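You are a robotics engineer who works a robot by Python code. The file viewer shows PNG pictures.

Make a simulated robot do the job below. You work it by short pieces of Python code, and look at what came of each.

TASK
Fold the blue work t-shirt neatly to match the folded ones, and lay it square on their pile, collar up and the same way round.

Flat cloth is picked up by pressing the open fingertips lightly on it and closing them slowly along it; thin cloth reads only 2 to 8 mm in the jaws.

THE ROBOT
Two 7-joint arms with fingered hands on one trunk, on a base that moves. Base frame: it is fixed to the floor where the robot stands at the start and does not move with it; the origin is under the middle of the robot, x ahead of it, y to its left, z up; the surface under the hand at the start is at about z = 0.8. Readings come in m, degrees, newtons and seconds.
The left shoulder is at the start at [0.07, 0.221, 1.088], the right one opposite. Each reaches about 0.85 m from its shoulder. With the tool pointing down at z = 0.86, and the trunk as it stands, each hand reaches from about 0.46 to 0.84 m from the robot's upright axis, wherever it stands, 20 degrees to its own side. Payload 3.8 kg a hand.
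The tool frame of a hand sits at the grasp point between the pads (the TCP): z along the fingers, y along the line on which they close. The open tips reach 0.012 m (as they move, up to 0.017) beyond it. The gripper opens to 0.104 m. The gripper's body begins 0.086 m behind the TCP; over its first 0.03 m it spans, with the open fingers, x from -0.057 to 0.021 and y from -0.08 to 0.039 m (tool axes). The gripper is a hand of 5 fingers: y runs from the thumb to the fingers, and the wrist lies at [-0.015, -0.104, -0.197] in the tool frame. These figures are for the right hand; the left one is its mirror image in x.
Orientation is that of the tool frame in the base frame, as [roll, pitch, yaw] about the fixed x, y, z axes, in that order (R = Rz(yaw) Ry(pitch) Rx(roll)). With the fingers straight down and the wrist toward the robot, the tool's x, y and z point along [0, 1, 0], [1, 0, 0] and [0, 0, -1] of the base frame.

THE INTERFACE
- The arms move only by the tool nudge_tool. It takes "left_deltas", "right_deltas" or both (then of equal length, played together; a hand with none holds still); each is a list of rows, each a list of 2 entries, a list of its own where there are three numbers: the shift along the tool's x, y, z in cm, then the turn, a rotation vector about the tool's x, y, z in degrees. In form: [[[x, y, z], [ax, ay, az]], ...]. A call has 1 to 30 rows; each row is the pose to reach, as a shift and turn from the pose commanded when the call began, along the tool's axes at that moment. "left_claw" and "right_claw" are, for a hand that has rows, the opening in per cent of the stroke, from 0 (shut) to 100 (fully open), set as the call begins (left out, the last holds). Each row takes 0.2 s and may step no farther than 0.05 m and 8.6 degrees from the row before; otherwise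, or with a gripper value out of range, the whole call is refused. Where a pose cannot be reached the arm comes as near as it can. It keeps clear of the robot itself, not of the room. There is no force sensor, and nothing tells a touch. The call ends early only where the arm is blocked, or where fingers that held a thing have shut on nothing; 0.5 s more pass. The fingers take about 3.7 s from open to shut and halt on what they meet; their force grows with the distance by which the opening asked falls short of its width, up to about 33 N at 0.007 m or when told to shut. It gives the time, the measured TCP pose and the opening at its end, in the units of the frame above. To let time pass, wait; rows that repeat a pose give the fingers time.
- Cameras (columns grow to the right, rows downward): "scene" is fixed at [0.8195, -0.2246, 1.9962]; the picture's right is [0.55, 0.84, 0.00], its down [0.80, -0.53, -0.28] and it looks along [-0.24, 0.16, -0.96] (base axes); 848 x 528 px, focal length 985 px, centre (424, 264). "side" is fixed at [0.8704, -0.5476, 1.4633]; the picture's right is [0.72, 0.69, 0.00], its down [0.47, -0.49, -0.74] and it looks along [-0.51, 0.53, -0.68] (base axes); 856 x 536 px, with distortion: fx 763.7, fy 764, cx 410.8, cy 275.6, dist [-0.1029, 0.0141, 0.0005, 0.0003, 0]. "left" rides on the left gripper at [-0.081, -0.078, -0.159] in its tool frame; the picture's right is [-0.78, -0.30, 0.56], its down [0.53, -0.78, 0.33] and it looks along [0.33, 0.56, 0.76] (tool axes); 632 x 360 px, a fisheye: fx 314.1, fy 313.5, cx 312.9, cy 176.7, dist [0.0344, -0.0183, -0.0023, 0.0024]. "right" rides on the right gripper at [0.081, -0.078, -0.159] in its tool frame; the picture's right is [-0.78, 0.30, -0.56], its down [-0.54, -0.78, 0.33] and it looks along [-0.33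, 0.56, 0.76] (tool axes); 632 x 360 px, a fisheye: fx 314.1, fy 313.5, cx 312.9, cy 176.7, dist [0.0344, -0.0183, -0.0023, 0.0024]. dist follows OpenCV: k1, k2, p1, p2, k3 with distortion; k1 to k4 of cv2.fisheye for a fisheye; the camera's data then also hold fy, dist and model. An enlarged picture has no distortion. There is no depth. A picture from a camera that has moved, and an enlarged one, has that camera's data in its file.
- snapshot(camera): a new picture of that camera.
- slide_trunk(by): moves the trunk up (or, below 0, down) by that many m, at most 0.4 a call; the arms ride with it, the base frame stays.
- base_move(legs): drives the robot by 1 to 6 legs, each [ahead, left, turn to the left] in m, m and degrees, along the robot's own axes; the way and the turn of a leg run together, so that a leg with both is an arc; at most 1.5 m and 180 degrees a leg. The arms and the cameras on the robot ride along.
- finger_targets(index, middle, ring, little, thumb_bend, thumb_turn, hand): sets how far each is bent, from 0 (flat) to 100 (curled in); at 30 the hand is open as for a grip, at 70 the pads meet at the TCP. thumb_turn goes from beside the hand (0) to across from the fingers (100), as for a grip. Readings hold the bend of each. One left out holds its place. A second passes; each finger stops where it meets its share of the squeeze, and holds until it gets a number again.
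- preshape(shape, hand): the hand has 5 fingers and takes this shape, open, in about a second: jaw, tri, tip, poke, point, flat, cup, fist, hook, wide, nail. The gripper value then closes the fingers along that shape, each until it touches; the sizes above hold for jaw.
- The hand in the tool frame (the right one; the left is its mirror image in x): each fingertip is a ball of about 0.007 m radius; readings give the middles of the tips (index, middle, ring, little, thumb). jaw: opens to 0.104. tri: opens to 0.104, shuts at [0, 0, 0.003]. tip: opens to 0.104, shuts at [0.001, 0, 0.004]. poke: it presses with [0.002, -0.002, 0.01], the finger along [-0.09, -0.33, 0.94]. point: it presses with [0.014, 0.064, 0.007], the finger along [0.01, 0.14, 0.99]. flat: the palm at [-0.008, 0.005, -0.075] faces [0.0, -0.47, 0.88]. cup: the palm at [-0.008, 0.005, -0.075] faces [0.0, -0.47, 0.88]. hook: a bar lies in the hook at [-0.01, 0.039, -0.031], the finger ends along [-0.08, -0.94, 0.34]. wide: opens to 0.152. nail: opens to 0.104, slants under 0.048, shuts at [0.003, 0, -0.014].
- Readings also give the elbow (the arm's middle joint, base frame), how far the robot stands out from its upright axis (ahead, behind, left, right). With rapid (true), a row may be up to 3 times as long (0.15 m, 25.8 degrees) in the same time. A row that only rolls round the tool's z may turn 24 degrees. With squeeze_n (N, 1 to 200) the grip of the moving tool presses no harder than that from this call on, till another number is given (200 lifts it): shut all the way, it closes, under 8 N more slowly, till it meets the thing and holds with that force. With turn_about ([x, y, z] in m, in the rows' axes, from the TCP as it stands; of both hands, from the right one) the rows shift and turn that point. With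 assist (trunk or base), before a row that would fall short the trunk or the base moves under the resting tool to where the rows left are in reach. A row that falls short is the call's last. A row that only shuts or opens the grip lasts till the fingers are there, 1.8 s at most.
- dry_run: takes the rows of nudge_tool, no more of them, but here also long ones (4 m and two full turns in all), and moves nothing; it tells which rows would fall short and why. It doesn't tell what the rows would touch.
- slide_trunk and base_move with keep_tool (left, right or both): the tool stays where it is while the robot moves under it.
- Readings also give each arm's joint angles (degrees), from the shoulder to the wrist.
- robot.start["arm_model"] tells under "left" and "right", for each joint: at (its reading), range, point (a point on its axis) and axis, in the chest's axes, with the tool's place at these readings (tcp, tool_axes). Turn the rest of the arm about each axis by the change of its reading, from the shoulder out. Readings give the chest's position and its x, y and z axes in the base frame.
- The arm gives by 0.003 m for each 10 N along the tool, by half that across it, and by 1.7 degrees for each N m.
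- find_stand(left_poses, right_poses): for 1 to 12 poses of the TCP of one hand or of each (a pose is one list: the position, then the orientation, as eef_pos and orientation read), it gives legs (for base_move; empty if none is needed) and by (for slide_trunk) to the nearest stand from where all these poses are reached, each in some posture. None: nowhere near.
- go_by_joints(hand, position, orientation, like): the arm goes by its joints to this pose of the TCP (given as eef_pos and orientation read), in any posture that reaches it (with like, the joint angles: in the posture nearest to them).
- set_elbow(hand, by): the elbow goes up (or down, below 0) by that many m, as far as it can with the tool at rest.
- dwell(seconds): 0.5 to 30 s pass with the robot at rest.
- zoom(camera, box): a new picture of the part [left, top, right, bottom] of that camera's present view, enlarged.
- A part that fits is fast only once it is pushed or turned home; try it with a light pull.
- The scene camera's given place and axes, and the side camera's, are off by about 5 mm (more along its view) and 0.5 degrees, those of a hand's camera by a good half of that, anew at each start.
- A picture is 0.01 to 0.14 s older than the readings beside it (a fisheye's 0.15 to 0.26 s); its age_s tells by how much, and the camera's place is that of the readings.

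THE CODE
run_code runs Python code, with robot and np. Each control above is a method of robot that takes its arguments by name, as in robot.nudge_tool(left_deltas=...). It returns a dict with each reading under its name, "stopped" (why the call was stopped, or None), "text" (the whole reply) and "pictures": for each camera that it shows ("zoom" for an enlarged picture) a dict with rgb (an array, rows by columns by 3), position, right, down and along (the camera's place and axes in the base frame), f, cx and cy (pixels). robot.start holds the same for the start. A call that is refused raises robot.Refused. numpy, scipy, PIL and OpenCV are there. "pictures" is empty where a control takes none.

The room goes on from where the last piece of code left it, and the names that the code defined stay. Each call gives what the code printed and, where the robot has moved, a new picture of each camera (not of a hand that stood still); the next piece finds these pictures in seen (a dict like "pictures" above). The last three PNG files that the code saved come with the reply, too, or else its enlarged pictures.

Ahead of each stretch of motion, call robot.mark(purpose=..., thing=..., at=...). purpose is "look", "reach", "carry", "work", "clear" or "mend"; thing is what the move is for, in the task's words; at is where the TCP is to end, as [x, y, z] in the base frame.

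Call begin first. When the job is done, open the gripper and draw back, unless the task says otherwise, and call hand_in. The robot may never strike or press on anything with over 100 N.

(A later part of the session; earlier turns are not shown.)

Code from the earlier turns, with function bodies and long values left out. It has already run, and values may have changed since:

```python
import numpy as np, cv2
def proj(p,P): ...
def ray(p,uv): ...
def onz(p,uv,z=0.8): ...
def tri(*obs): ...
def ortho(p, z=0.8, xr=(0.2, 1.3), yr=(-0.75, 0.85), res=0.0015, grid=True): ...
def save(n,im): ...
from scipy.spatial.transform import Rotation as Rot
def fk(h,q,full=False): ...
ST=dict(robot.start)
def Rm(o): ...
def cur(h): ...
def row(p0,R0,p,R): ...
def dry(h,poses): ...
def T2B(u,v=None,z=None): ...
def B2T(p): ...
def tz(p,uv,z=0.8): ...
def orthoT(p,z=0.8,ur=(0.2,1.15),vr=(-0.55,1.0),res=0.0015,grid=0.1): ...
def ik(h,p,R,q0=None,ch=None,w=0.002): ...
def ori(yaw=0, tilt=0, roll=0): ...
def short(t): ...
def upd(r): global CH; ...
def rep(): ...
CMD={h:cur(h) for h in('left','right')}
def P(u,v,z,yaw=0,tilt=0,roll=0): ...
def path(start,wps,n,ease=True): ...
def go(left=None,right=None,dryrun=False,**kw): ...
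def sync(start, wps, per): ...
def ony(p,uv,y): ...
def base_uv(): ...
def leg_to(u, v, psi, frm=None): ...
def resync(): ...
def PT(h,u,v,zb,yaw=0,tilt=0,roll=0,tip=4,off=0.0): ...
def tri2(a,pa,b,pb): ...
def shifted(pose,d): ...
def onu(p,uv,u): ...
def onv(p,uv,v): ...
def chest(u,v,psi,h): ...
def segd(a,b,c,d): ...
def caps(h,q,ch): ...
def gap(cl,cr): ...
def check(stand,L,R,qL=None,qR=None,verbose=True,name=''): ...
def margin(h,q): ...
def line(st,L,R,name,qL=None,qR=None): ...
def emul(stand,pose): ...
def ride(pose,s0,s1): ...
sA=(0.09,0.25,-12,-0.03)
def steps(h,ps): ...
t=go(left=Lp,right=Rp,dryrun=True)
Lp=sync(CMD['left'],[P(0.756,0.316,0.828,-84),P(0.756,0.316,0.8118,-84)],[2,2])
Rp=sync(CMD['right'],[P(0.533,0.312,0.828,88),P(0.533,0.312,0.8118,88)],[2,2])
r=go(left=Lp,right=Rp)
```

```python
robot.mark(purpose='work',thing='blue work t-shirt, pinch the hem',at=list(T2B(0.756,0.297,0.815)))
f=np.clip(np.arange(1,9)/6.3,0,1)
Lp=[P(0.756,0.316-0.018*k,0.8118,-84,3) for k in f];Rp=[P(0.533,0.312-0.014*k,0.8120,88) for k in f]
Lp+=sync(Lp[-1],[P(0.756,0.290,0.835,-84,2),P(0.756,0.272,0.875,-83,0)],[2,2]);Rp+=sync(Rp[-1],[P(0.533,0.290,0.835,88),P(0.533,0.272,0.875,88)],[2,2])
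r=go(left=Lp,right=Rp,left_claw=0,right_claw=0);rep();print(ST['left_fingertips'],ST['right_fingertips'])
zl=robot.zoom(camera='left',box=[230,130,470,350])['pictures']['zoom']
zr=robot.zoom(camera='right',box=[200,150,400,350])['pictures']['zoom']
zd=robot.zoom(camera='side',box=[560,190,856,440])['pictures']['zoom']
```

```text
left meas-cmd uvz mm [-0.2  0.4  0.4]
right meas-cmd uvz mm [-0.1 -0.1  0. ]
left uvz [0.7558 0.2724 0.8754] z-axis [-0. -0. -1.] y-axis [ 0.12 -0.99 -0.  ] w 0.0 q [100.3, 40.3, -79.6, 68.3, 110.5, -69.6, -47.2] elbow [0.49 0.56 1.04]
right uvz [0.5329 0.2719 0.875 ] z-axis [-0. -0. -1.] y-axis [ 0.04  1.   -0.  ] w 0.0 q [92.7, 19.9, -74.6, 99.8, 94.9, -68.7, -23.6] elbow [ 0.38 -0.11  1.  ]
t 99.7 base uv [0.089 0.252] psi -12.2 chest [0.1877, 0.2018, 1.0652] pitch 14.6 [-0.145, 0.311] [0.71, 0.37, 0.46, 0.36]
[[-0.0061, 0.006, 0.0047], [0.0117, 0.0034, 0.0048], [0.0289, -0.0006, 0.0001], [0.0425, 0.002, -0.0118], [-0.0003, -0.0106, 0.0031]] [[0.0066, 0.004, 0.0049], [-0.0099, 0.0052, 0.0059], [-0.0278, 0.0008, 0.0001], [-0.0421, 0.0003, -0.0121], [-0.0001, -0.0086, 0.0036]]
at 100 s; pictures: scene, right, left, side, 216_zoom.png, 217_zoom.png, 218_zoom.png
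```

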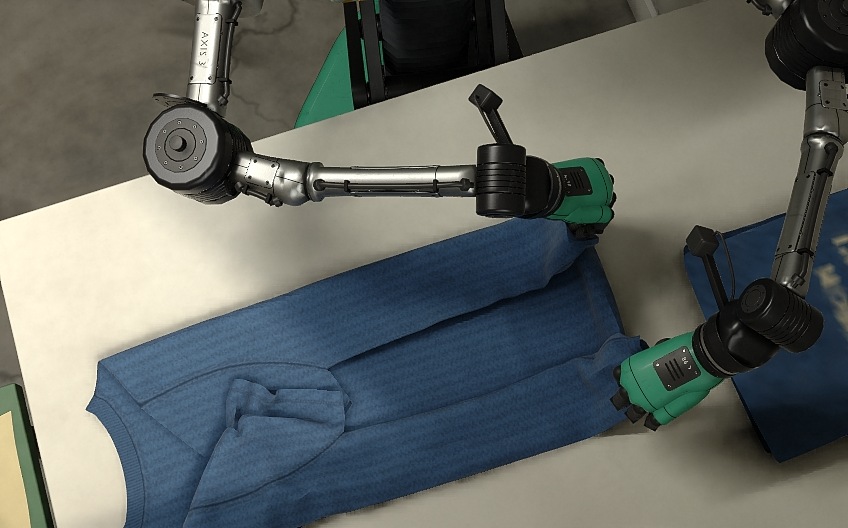

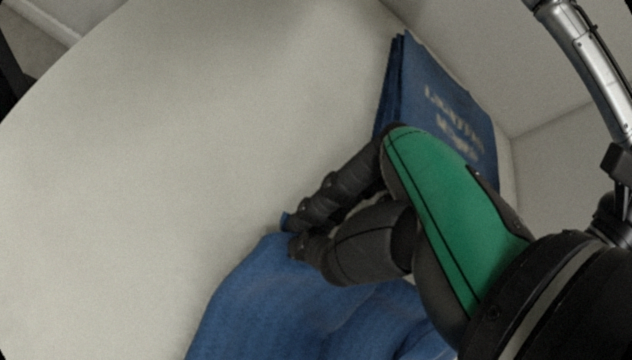

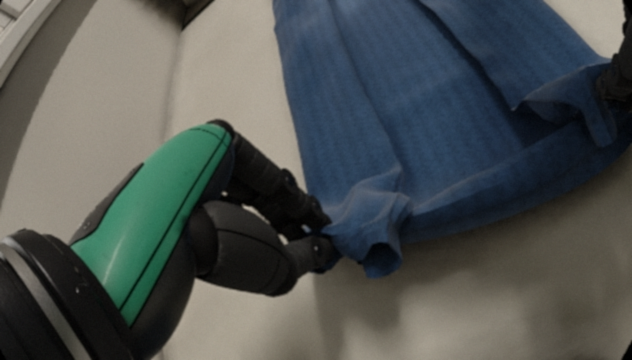

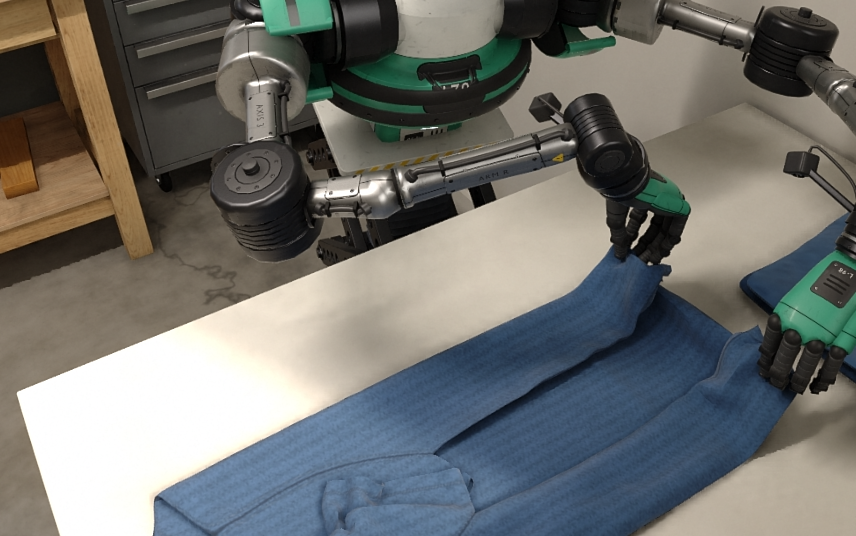

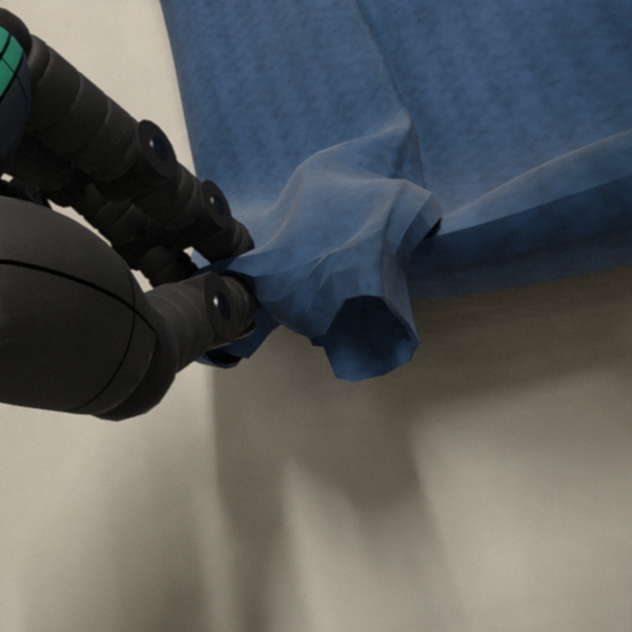

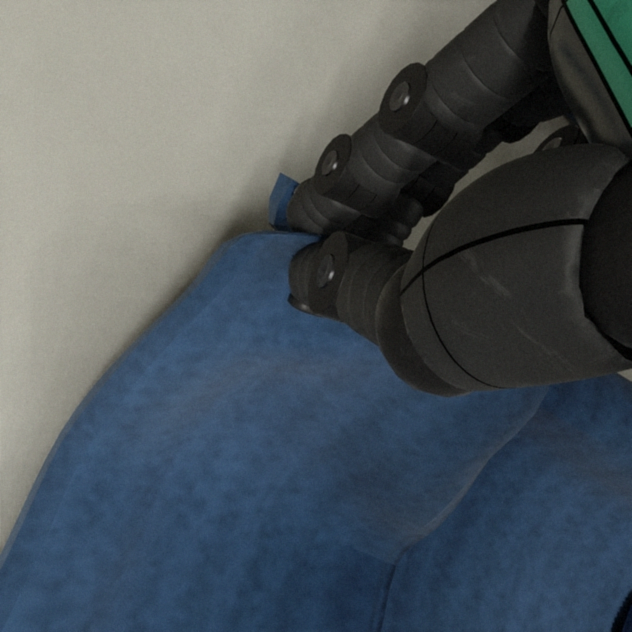

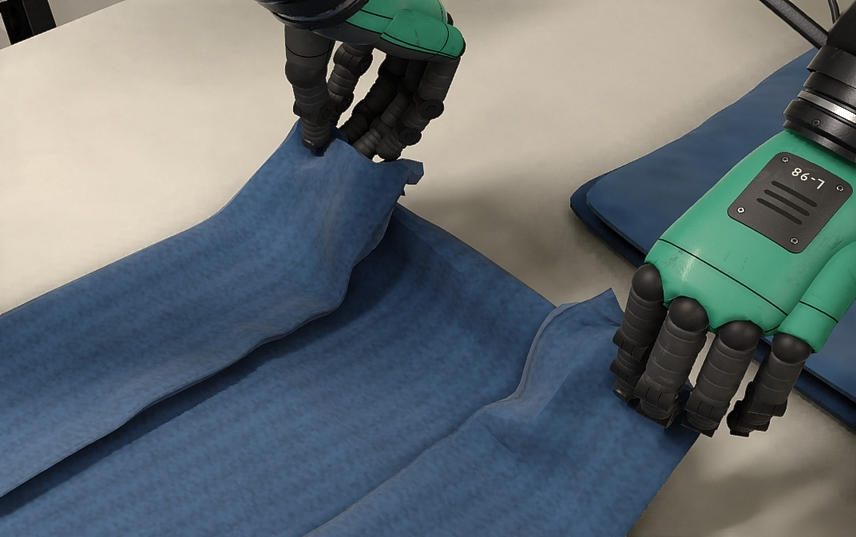

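```python
robot.mark(purpose='work',thing='blue work t-shirt, fold the hem up to the collar',at=list(T2B(0.756,-0.28,0.85)))
Lp=sync(CMD['left'],[P(0.757,0.225,0.965,-82),P(0.757,0.160,1.025,-80)],[4,4])
Rp=sync(CMD['right'],[P(0.528,0.225,0.965,87,3),P(0.525,0.160,1.025,86,6)],[4,4])
t=go(left=Lp,right=Rp,dryrun=True);print(t)
if 'every row' in t:
    r=go(left=Lp,right=Rp);rep();print(ST['left_fingertips'],ST['right_fingertips'])
```

```text
every row is in reach
left meas-cmd uvz mm [ 0.1 -0.2  0.3]
right meas-cmd uvz mm [-0.2  0.  -0.7]
left uvz [0.7571 0.1598 1.0253] z-axis [ 0. -0. -1.] y-axis [ 0.17 -0.99  0.  ] w 0.0 q [116.3, 18.3, -79.0, 47.9, 110.5, -78.2, -36.4] elbow [0.5  0.45 1.12]
right uvz [0.5248 0.16   1.0243] z-axis [ 0.01  0.1  -0.99] y-axis [0.07 0.99 0.1 ] w 0.0 q [99.0, 35.2, -57.6, 102.6, 112.9, -81.5, -27.3] elbow [ 0.34 -0.18  1.05]
t 102.7 base uv [0.089 0.252] psi -12.2 chest [0.1874, 0.2019, 1.066] pitch 14.5 [-0.145, 0.311] [0.74, 0.37, 0.36, 0.44]
[[-0.0061, 0.006, 0.0047], [0.0117, 0.0034, 0.0048], [0.0289, -0.0006, 0.0001], [0.0425, 0.002, -0.0118], [0.0001, -0.0092, 0.0033]] [[0.0057, 0.0043, 0.0048], [-0.0127, 0.0053, 0.0053], [-0.0278, 0.0008, 0.0001], [-0.0421, 0.0003, -0.0121], [-0.001, -0.0091, 0.0037]]
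at 103 s; pictures: scene, right, left, side
```

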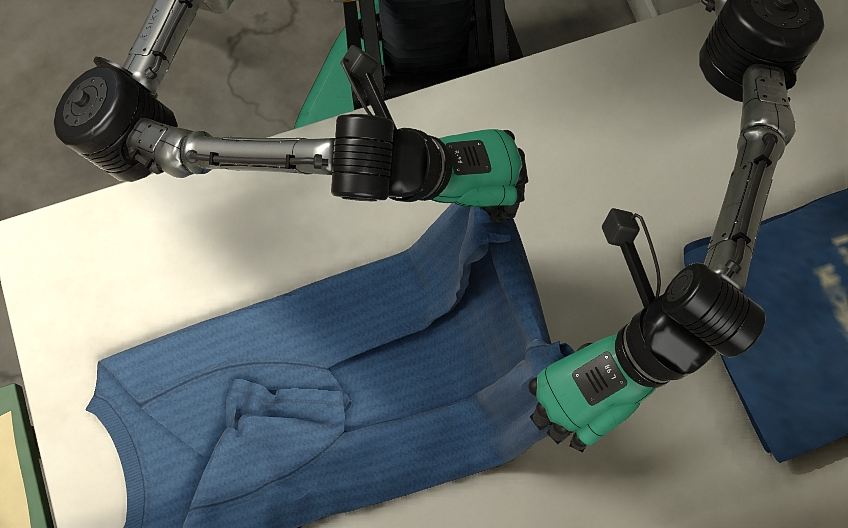

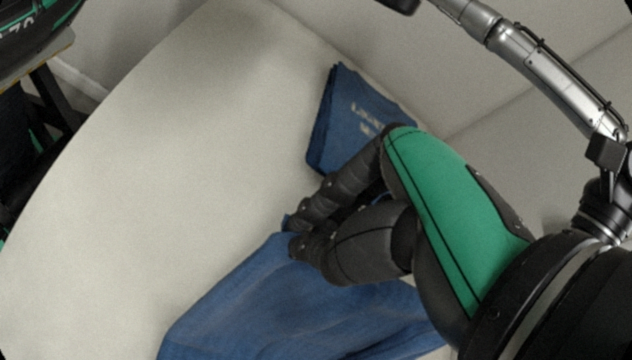

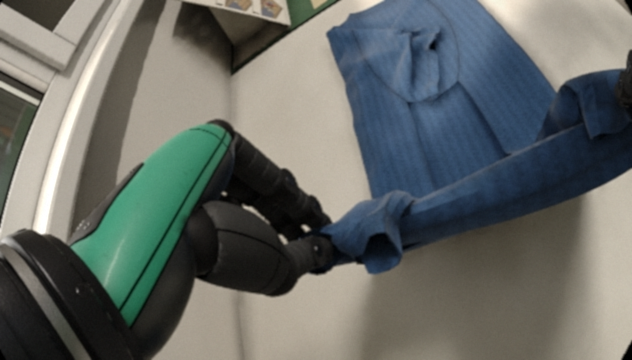

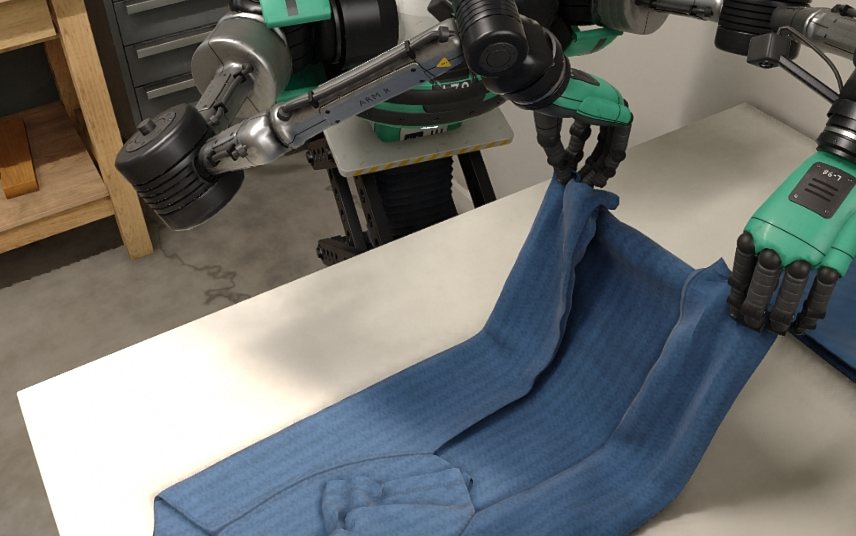

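```python
(bu,bv),ps=base_uv()
r=upd(robot.base_move(legs=[leg_to(bu-0.002,bv-0.31,ps)]));print(r['stopped']);rep();resync()
```

```text
None
left uvz [ 0.7548 -0.1496  1.0253] z-axis [ 0. -0. -1.] y-axis [ 0.17 -0.99  0.  ] w 0.0 q [116.3, 18.4, -79.0, 48.0, 110.5, -78.2, -36.3] elbow [0.5  0.14 1.12]
right uvz [ 0.5233 -0.1488  1.0253] z-axis [ 0.01  0.1  -0.99] y-axis [0.07 0.99 0.1 ] w 0.0 q [99.1, 35.1, -57.6, 102.5, 112.9, -81.5, -27.3] elbow [ 0.34 -0.49  1.05]
t 105.7 base uv [ 0.089 -0.058] psi -12.3 chest [0.111, -0.0972, 1.0659] pitch 14.5 [-0.145, 0.311] [0.74, 0.38, 0.36, 0.44]
at 106 s; pictures: scene, right, left, side
```

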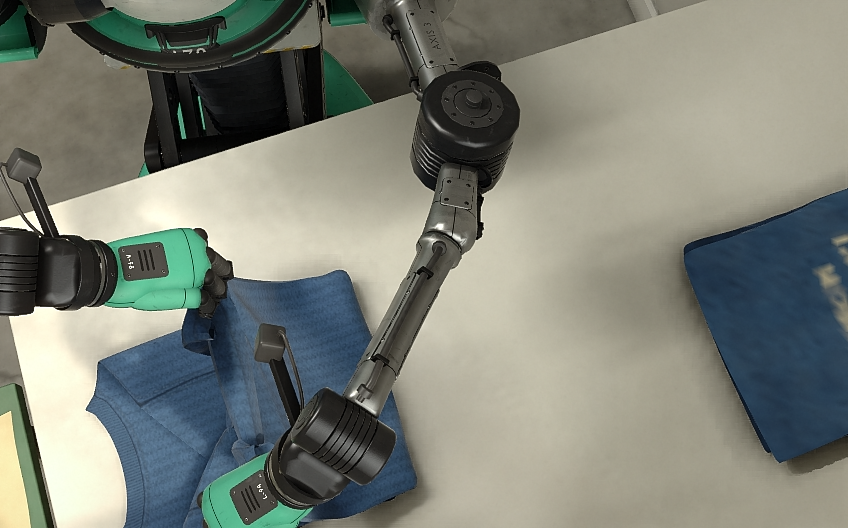

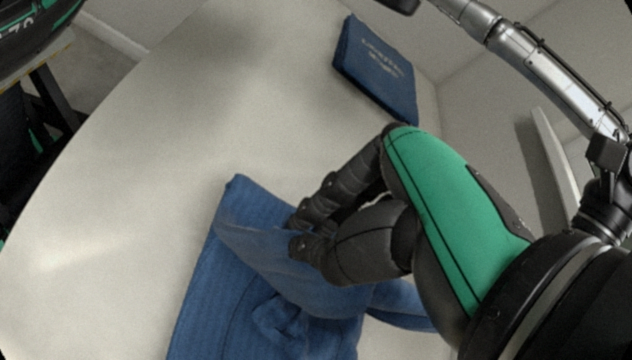

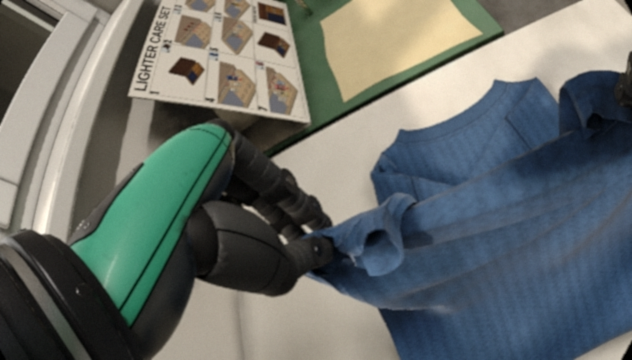

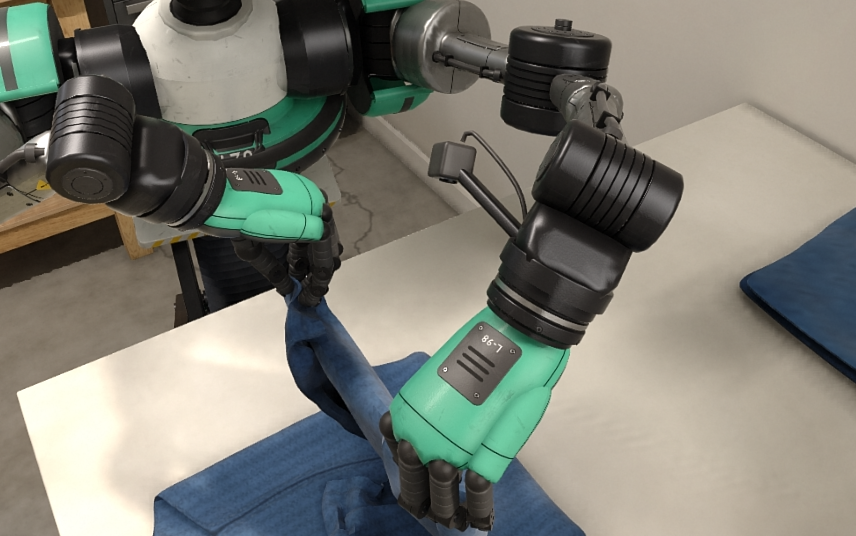

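```python
sc=seen['scene'];print('fold corners',tz(sc,(345,271),0.81),tz(sc,(416,487),0.81),'neck',tz(sc,(85,410),0.802))
lc=seen['left'];print('neck pts',tz(lc,(400,129),0.802),tz(lc,(496,80),0.802),'far shoulder',tz(lc,(371,175),0.808),'near shoulder',tz(lc,(537,79),0.808))
Lp=sync(CMD['left'],[P(0.755,-0.215,0.968,-76,-2),P(0.755,-0.258,0.900,-72,-5),P(0.755,-0.272,0.856,-70,-8)],[4,4,3])
Rp=sync(CMD['right'],[P(0.523,-0.215,0.968,85,12),P(0.523,-0.258,0.900,85,20),P(0.523,-0.272,0.856,85,25)],[4,4,3])
t=go(left=Lp+[P(0.755,-0.30,0.845,-70,-8)],right=Rp+[P(0.523,-0.30,0.845,85,25)],dryrun=True);print(t)
if 'every row' in t:
    r=go(left=Lp,right=Rp);rep()
    sc=robot.snapshot(camera='scene')['pictures']['scene']
    save('o1.png',orthoT(sc,0.812,(0.4,0.9),(-0.45,0.15),0.0007))
    zl=robot.zoom(camera='left',box=[250,40,632,360])['pictures']['zoom'];save('o2.png',zl['rgb'])
```

```text
fold corners [ 0.494 -0.     0.81 ] [ 0.774 -0.003  0.81 ] neck [ 0.554 -0.351  0.802]
neck pts [ 0.719 -0.341  0.802] [ 0.562 -0.345  0.802] far shoulder [ 0.779 -0.289  0.808] near shoulder [ 0.512 -0.314  0.808]
left hand would fall short: row 11, 12 (row 11: the arm is stretched; short by 0.005 m and 0.0 degrees; the last pose is in reach with the trunk moved by -0.05 m; with assist the robot looks for a place from which the rows are in reach)
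at 106 s; pictures: scene, side
```

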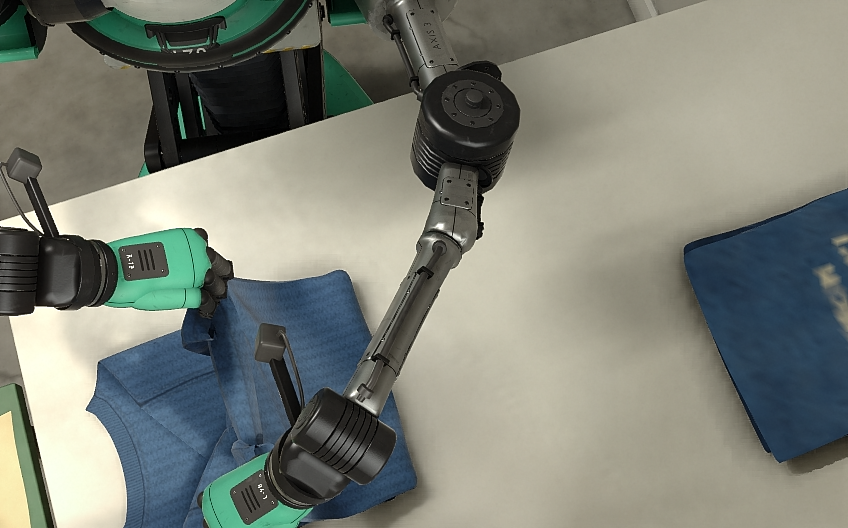

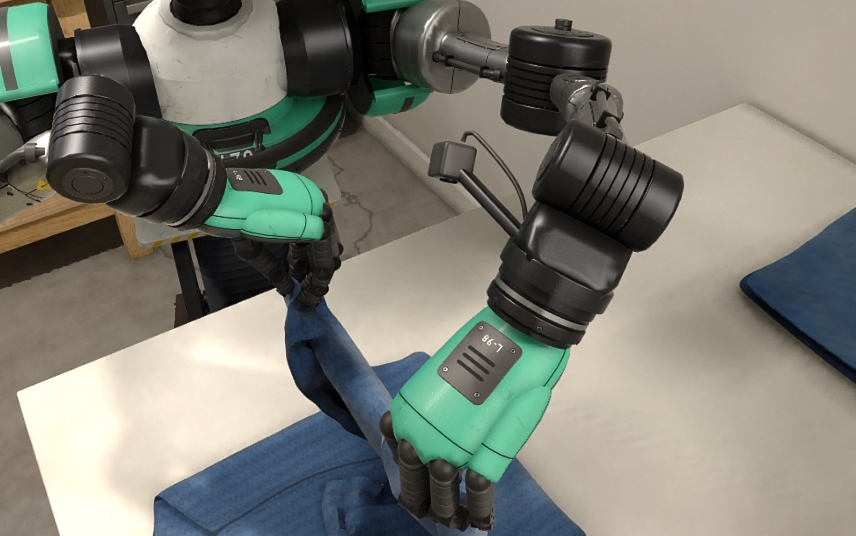

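```python
Lp=sync(CMD['left'],[P(0.755,-0.215,0.968,-75,0),P(0.755,-0.258,0.900,-70,0),P(0.755,-0.272,0.856,-68,0)],[4,4,3])
t=go(left=Lp+[P(0.755,-0.295,0.845,-66,0)],right=Rp+[P(0.523,-0.295,0.845,85,25)],dryrun=True);print(t)
if 'every row' in t:
    r=go(left=Lp,right=Rp);rep()
    sc=robot.snapshot(camera='scene')['pictures']['scene']
    save('o1.png',orthoT(sc,0.812,(0.4,0.9),(-0.45,0.15),0.0007))
    zl=robot.zoom(camera='left',box=[250,40,632,360])['pictures']['zoom'];save('o2.png',zl['rgb'])
```

```text
every row is in reach
left meas-cmd uvz mm [-0.3  0.1 -0.1]
right meas-cmd uvz mm [-0.2  0.   0.1]
left uvz [ 0.7547 -0.2719  0.8559] z-axis [-0.  0. -1.] y-axis [ 0.37 -0.93 -0.  ] w 0.0 q [103.2, 2.9, -87.5, 41.4, 100.2, -55.8, -21.6] elbow [0.5  0.06 1.05]
right uvz [ 0.5228 -0.272   0.8561] z-axis [ 0.04  0.42 -0.91] y-axis [0.08 0.9  0.42] w 0.0 q [63.0, 58.5, -49.3, 102.5, 126.9, -69.5, -68.7] elbow [ 0.21 -0.55  0.96]
t 108.6 base uv [ 0.089 -0.058] psi -12.3 chest [0.1108, -0.0973, 1.066] pitch 14.5 [-0.145, 0.311] [0.76, 0.38, 0.31, 0.54]
at 109 s; pictures: scene, right, left, side, o1.png, o2.png
```

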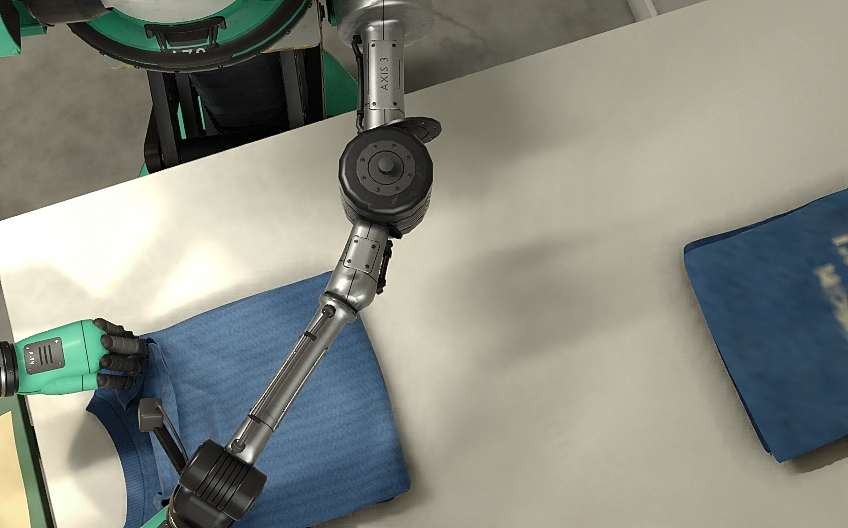

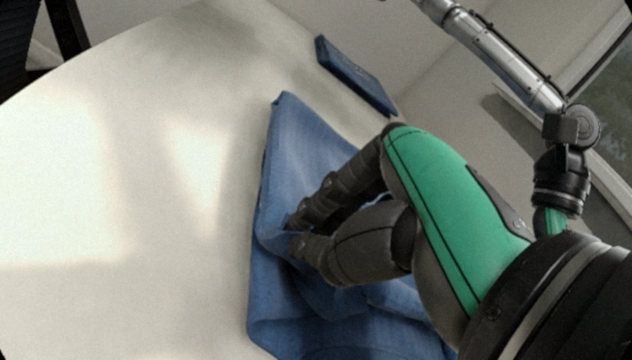

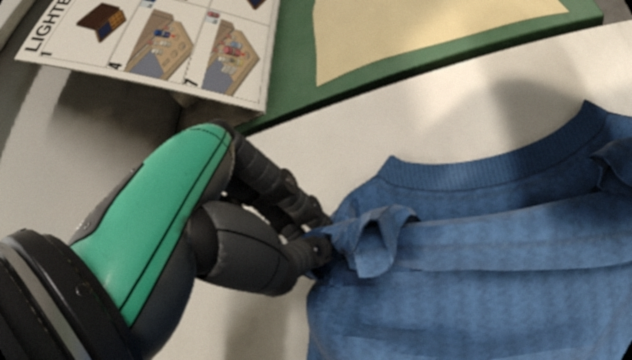

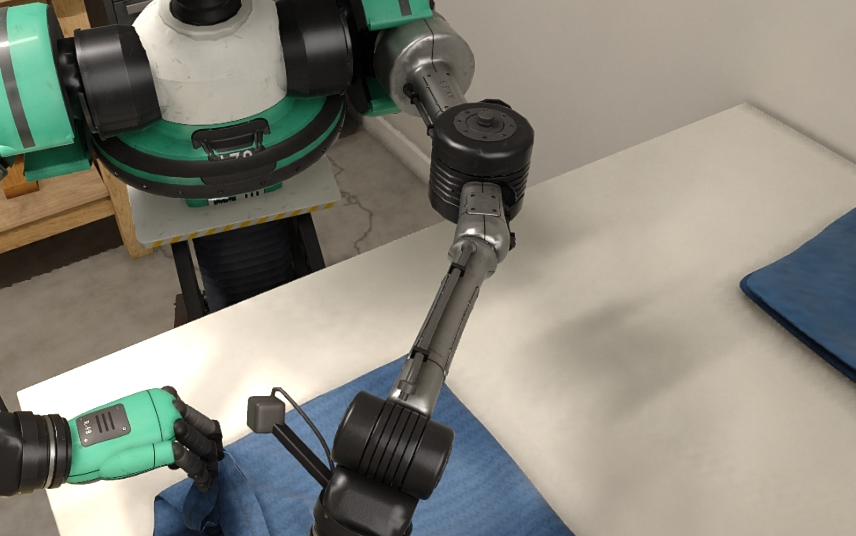

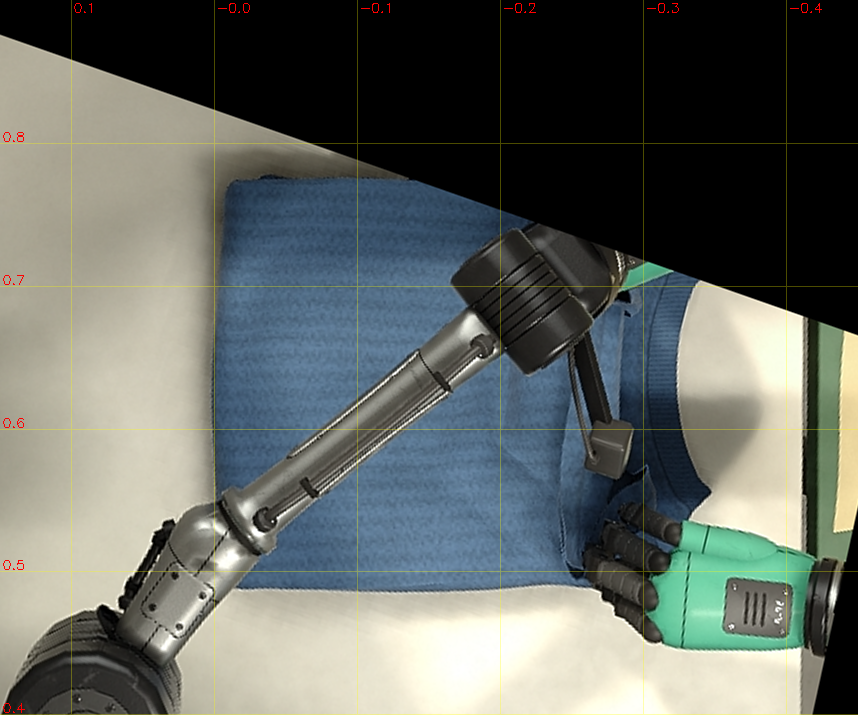

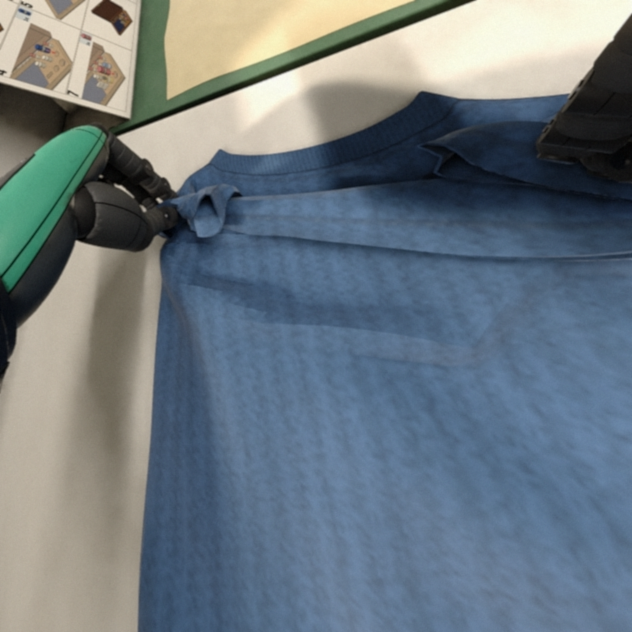

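```python
robot.mark(purpose='clear',thing='blue work t-shirt, hem',at=list(T2B(0.755,-0.33,0.90)))
Lp=sync(CMD['left'],[P(0.755,-0.276,0.846,-70,3),P(0.755,-0.285,0.843,-70,10),P(0.755,-0.335,0.844,-70,18),P(0.755,-0.335,0.90,-70,18)],[2,4,4,3])
Rp=sync(CMD['right'],[P(0.526,-0.276,0.848,85,20),P(0.526,-0.285,0.840,85,6),P(0.526,-0.335,0.839,82,4),P(0.526,-0.335,0.90,78,4)],[2,4,4,3])
t=go(left=Lp,right=Rp,dryrun=True);print(t)
if 'every row' in t:
    r=go(left=Lp,right=Rp,left_claw=40,right_claw=40);rep()
    sc=robot.snapshot(camera='scene')['pictures']['scene']
    save('o1.png',orthoT(sc,0.815,(0.4,0.9),(-0.45,0.15),0.0007))
    zd=robot.zoom(camera='side',box=[100,330,620,536])['pictures']['zoom'];save('o2.png',zd['rgb'])
```

```text
every row is in reach
left meas-cmd uvz mm [0.6 0.6 0.2]
right meas-cmd uvz mm [-0.7 -0.3  0.1]
left uvz [ 0.7556 -0.3344  0.9002] z-axis [ 0.11 -0.29 -0.95] y-axis [ 0.33 -0.89  0.31] w 0.0428 q [100.4, 3.9, -81.0, 46.5, 100.9, -41.3, -24.4] elbow [0.5  0.07 1.04]
right uvz [ 0.5253 -0.3353  0.9001] z-axis [ 0.01  0.07 -1.  ] y-axis [0.21 0.98 0.07] w 0.0424 q [78.6, 61.9, -53.2, 104.7, 113.5, -79.9, -50.7] elbow [ 0.22 -0.56  1.  ]
t 112.2 base uv [ 0.089 -0.058] psi -12.3 chest [0.1107, -0.0974, 1.0663] pitch 14.5 [-0.145, 0.311] [0.77, 0.38, 0.31, 0.54]
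at 113 s; pictures: scene, right, left, side, o1.png, o2.png
```

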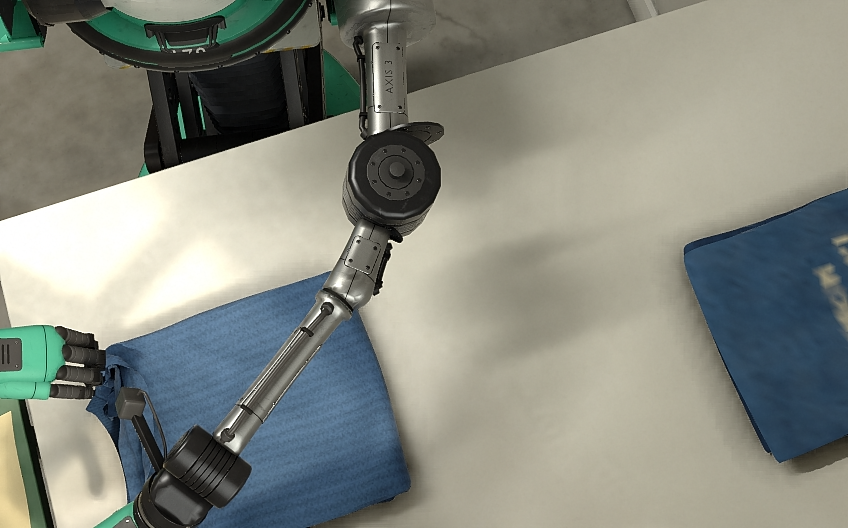

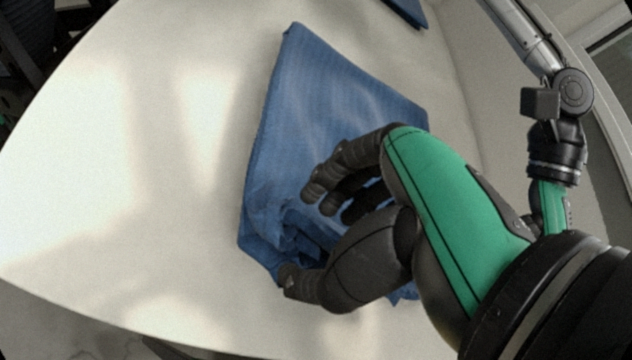

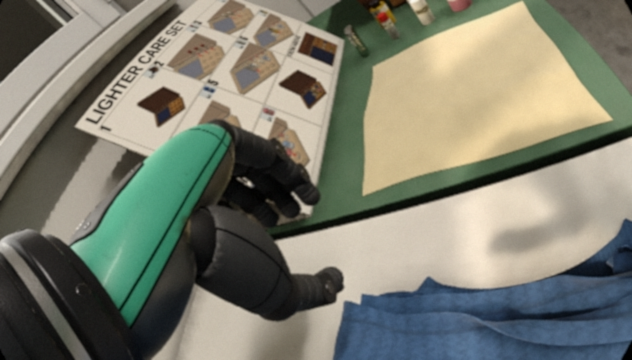

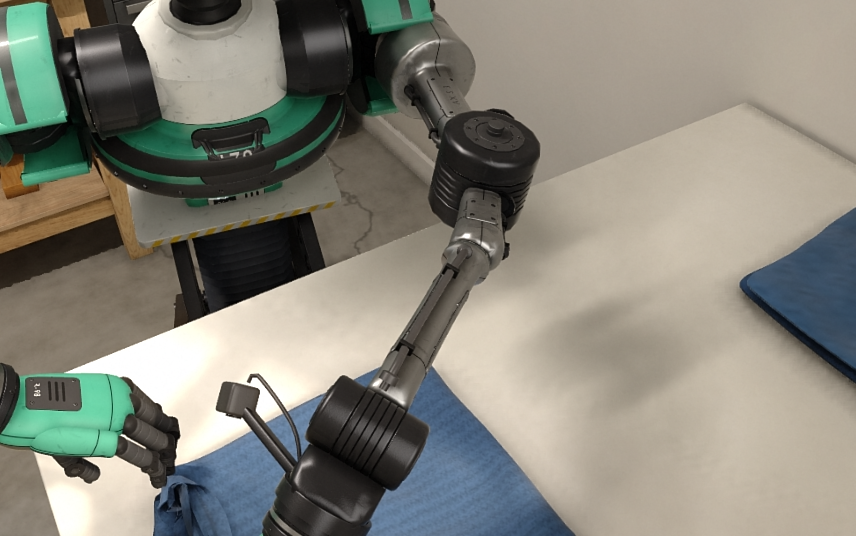

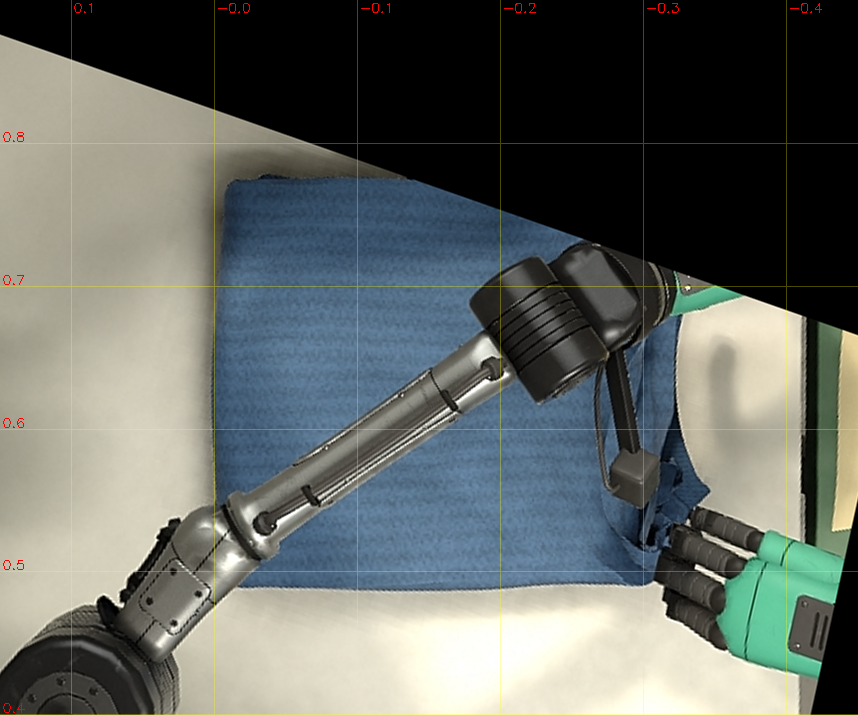

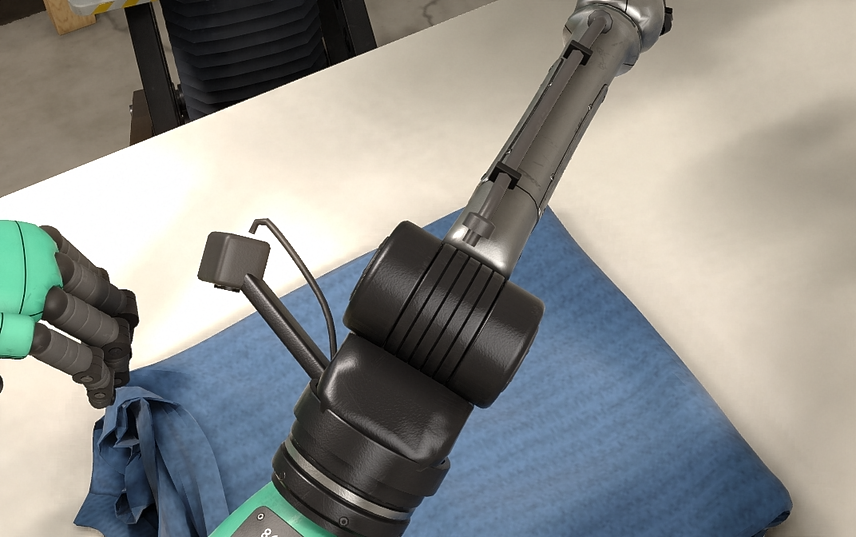

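```python
zr=robot.zoom(camera='right',box=[210,150,400,330])['pictures']['zoom']
zs=robot.zoom(camera='scene',box=[60,320,220,470])['pictures']['zoom']
zd=robot.zoom(camera='side',box=[130,440,290,536])['pictures']['zoom']
```

```text
at 113 s; pictures: 237_zoom.png, 238_zoom.png, 239_zoom.png
```

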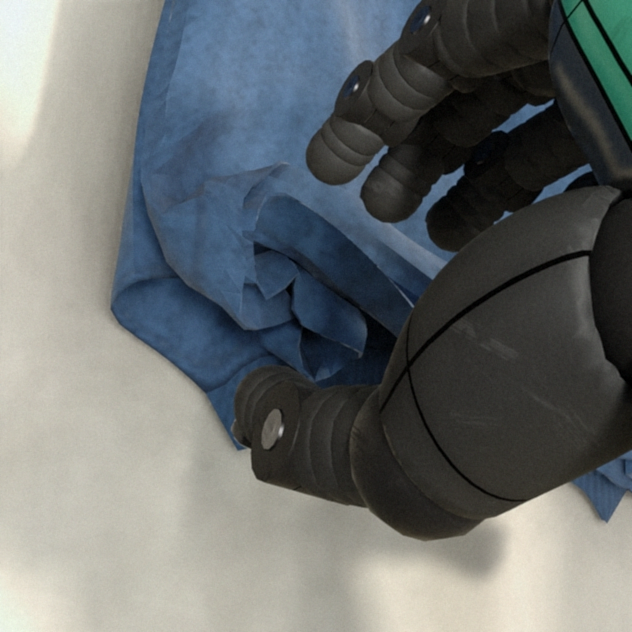

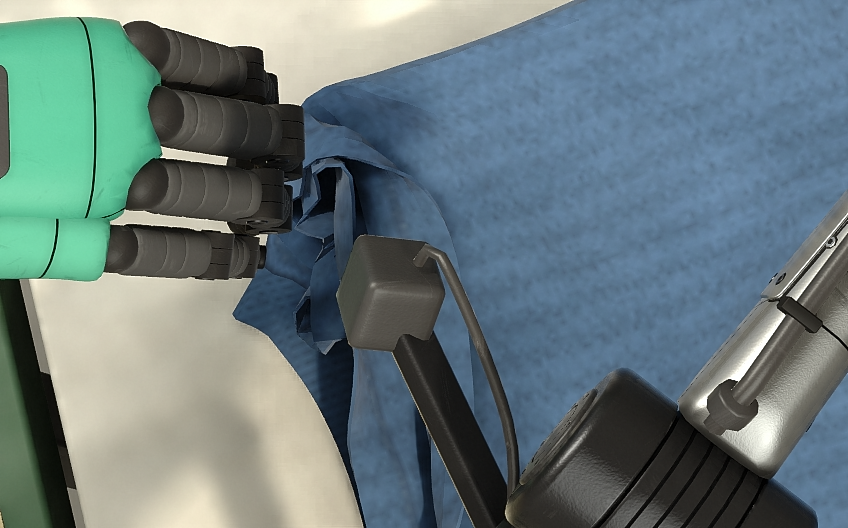

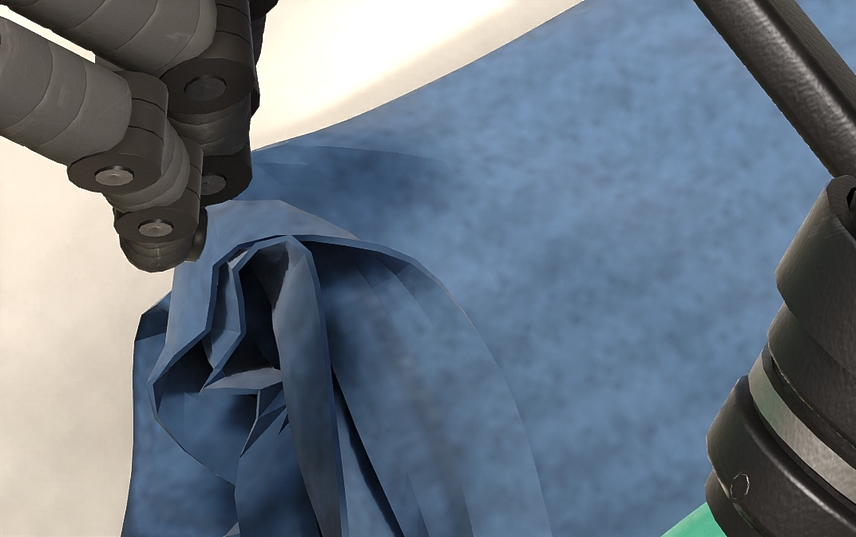

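```python
qL=[115,5,-95,50,90,-90,-90];qR=[85,15,-45,45,70,-30,-20]
def score(st,poses):
    out=[];ql,qr=qL,qR
    for Lq,Rq in poses:
        a,b,g=check(st,Lq,Rq,ql,qr,verbose=False);ql,qr=a[0],b[0]
        out.append((round(a[1]*1e3),round(margin('left',a[0])),round(a[0][3]),round(float(B2T(a[3])[1]),2),'|',round(b[1]*1e3),round(margin('right',b[0])),round(b[0][3]),round(g[0],3)))
    return out
poses=[(P(0.634,0.755,1.20,-115,-78),P(0.863,0.755,1.20,60,58)),(P(0.634,0.755,1.14,-115,-72),P(0.863,0.755,1.14,60,52)),(P(0.634,0.60,1.03,-100,-35),P(0.863,0.60,1.03,66,42)),(P(0.634,0.435,0.87,-88,-15),P(0.863,0.435,0.87,76,30))]
for st in [(0.10,0.36,26,0.0),(0.10,0.38,24,0.0),(0.11,0.36,28,0.0),(0.11,0.38,26,0.02),(0.11,0.36,24,0.0),(0.115,0.35,26,-0.03),(0.115,0.37,23,-0.03)]:
    print(st)
    for o in score(st,poses): print('   ',o)
```

```text
(0.1, 0.36, 26, 0.0)
    (0, 14, 59, 0.71, '|', 6, 9, 11, np.float64(0.019))
    (0, 16, 64, 0.73, '|', 4, 9, 11, np.float64(0.023))
    (0, 12, 41, 0.66, '|', 10, 2, 4, np.float64(0.085))
    (0, 12, 48, 0.64, '|', 7, 2, 4, np.float64(0.109))
(0.1, 0.38, 24, 0.0)
    (0, 12, 62, 0.73, '|', 4, 9, 11, np.float64(0.022))
    (0, 14, 67, 0.75, '|', 2, 9, 11, np.float64(0.027))
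    (0, 13, 46, 0.68, '|', 10, 2, 4, np.float64(0.085))
    (0, 13, 50, 0.65, '|', 6, 2, 4, np.float64(0.105))
(0.11, 0.36, 28, 0.0)
    (0, 14, 60, 0.71, '|', 0, 21, 23, np.float64(0.031))
    (0, 16, 64, 0.73, '|', 0, 24, 29, np.float64(0.031))
    (0, 12, 43, 0.66, '|', 0, 52, 65, np.float64(0.043))
    (0, 11, 49, 0.64, '|', 0, 55, 60, np.float64(0.078))
(0.11, 0.38, 26, 0.02)
    (0, 14, 64, 0.73, '|', 0, 21, 24, np.float64(0.031))
    (0, 16, 68, 0.75, '|', 0, 23, 28, np.float64(0.031))
    (0, 15, 46, 0.68, '|', 0, 49, 62, np.float64(0.043))
    (0, 10, 48, 0.64, '|', 0, 50, 52, np.float64(0.078))
(0.11, 0.36, 24, 0.0)
    (0, 12, 66, 0.72, '|', 6, 9, 11, np.float64(0.02))
    (0, 14, 70, 0.74, '|', 4, 9, 11, np.float64(0.023))
    (0, 13, 52, 0.69, '|', 10, 2, 4, np.float64(0.087))
    (0, 19, 57, 0.66, '|', 7, 2, 4, np.float64(0.112))
(0.115, 0.35, 26, -0.03)
    (0, 11, 62, 0.71, '|', 1, 9, 11, np.float64(0.029))
    (0, 12, 67, 0.73, '|', 1, 2, 4, np.float64(0.033))
    (0, 10, 50, 0.68, '|', 13, 2, 4, np.float64(0.099))
    (0, 19, 61, 0.67, '|', 11, 2, 4, np.float64(0.116))
(0.115, 0.37, 23, -0.03)
    (0, 8, 66, 0.73, '|', 1, 9, 11, np.float64(0.028))
    (0, 10, 72, 0.76, '|', 1, 2, 4, np.float64(0.033))
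    (0, 10, 56, 0.71, '|', 13, 2, 4, np.float64(0.096))
    (0, 21, 64, 0.68, '|', 10, 2, 4, np.float64(0.114))
at 113 s; pictures: none, as the robot has not moved
```

```python
robot.mark(purpose='reach',thing='folded blue work t-shirt, fold edge',at=list(T2B(0.747,-0.01,0.85)))
r=upd(robot.slide_trunk(by=0.05));print(r['stopped']);rep()
r=upd(robot.base_move(legs=[leg_to(0.09,-0.06,27)]));print(r['stopped']);rep();resync()
sc=seen['scene'] if False else robot.snapshot(camera='scene')['pictures']['scene']
save('o1.png',orthoT(sc,0.815,(0.4,0.9),(-0.45,0.15),0.0007))
```

```text
None
left uvz [ 0.7557 -0.3357  0.9485] z-axis [ 0.1  -0.29 -0.95] y-axis [ 0.33 -0.89  0.31] w 0.0428 q [85.3, -10.0, -37.5, 31.7, 64.3, -54.5, -36.4] elbow [0.46 0.02 1.06]
right uvz [ 0.5265 -0.3358  0.9486] z-axis [ 0.02  0.07 -1.  ] y-axis [0.2  0.98 0.07] w 0.0424 q [58.9, 47.9, -30.4, 99.7, 99.5, -93.0, -49.5] elbow [ 0.23 -0.53  1.  ]
t 113.8 base uv [ 0.089 -0.058] psi -12.3 chest [0.0924, -0.0889, 1.1208] pitch 10.3 [-0.195, 0.261] [0.77, 0.38, 0.31, 0.51]
None
left uvz [0.7802 0.1488 0.9501] z-axis [ 0.26 -0.16 -0.95] y-axis [ 0.82 -0.48  0.31] w 0.0428 q [85.2, -9.8, -37.8, 32.3, 64.2, -54.6, -35.9] elbow [0.32 0.23 1.06]
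right uvz [0.6036 0.0028 0.9501] z-axis [-0.03  0.06 -1.  ] y-axis [-0.46  0.88  0.07] w 0.0424 q [59.1, 48.0, -30.5, 99.7, 99.5, -93.0, -49.4] elbow [ 0.49 -0.33  1.  ]
t 116.1 base uv [ 0.09  -0.059] psi 27.5 chest [0.0943, -0.0754, 1.1207] pitch 10.3 [-0.195, 0.261] [0.77, 0.36, 0.36, 0.51]
at 116 s; pictures: scene, right, left, side, o1.png
```

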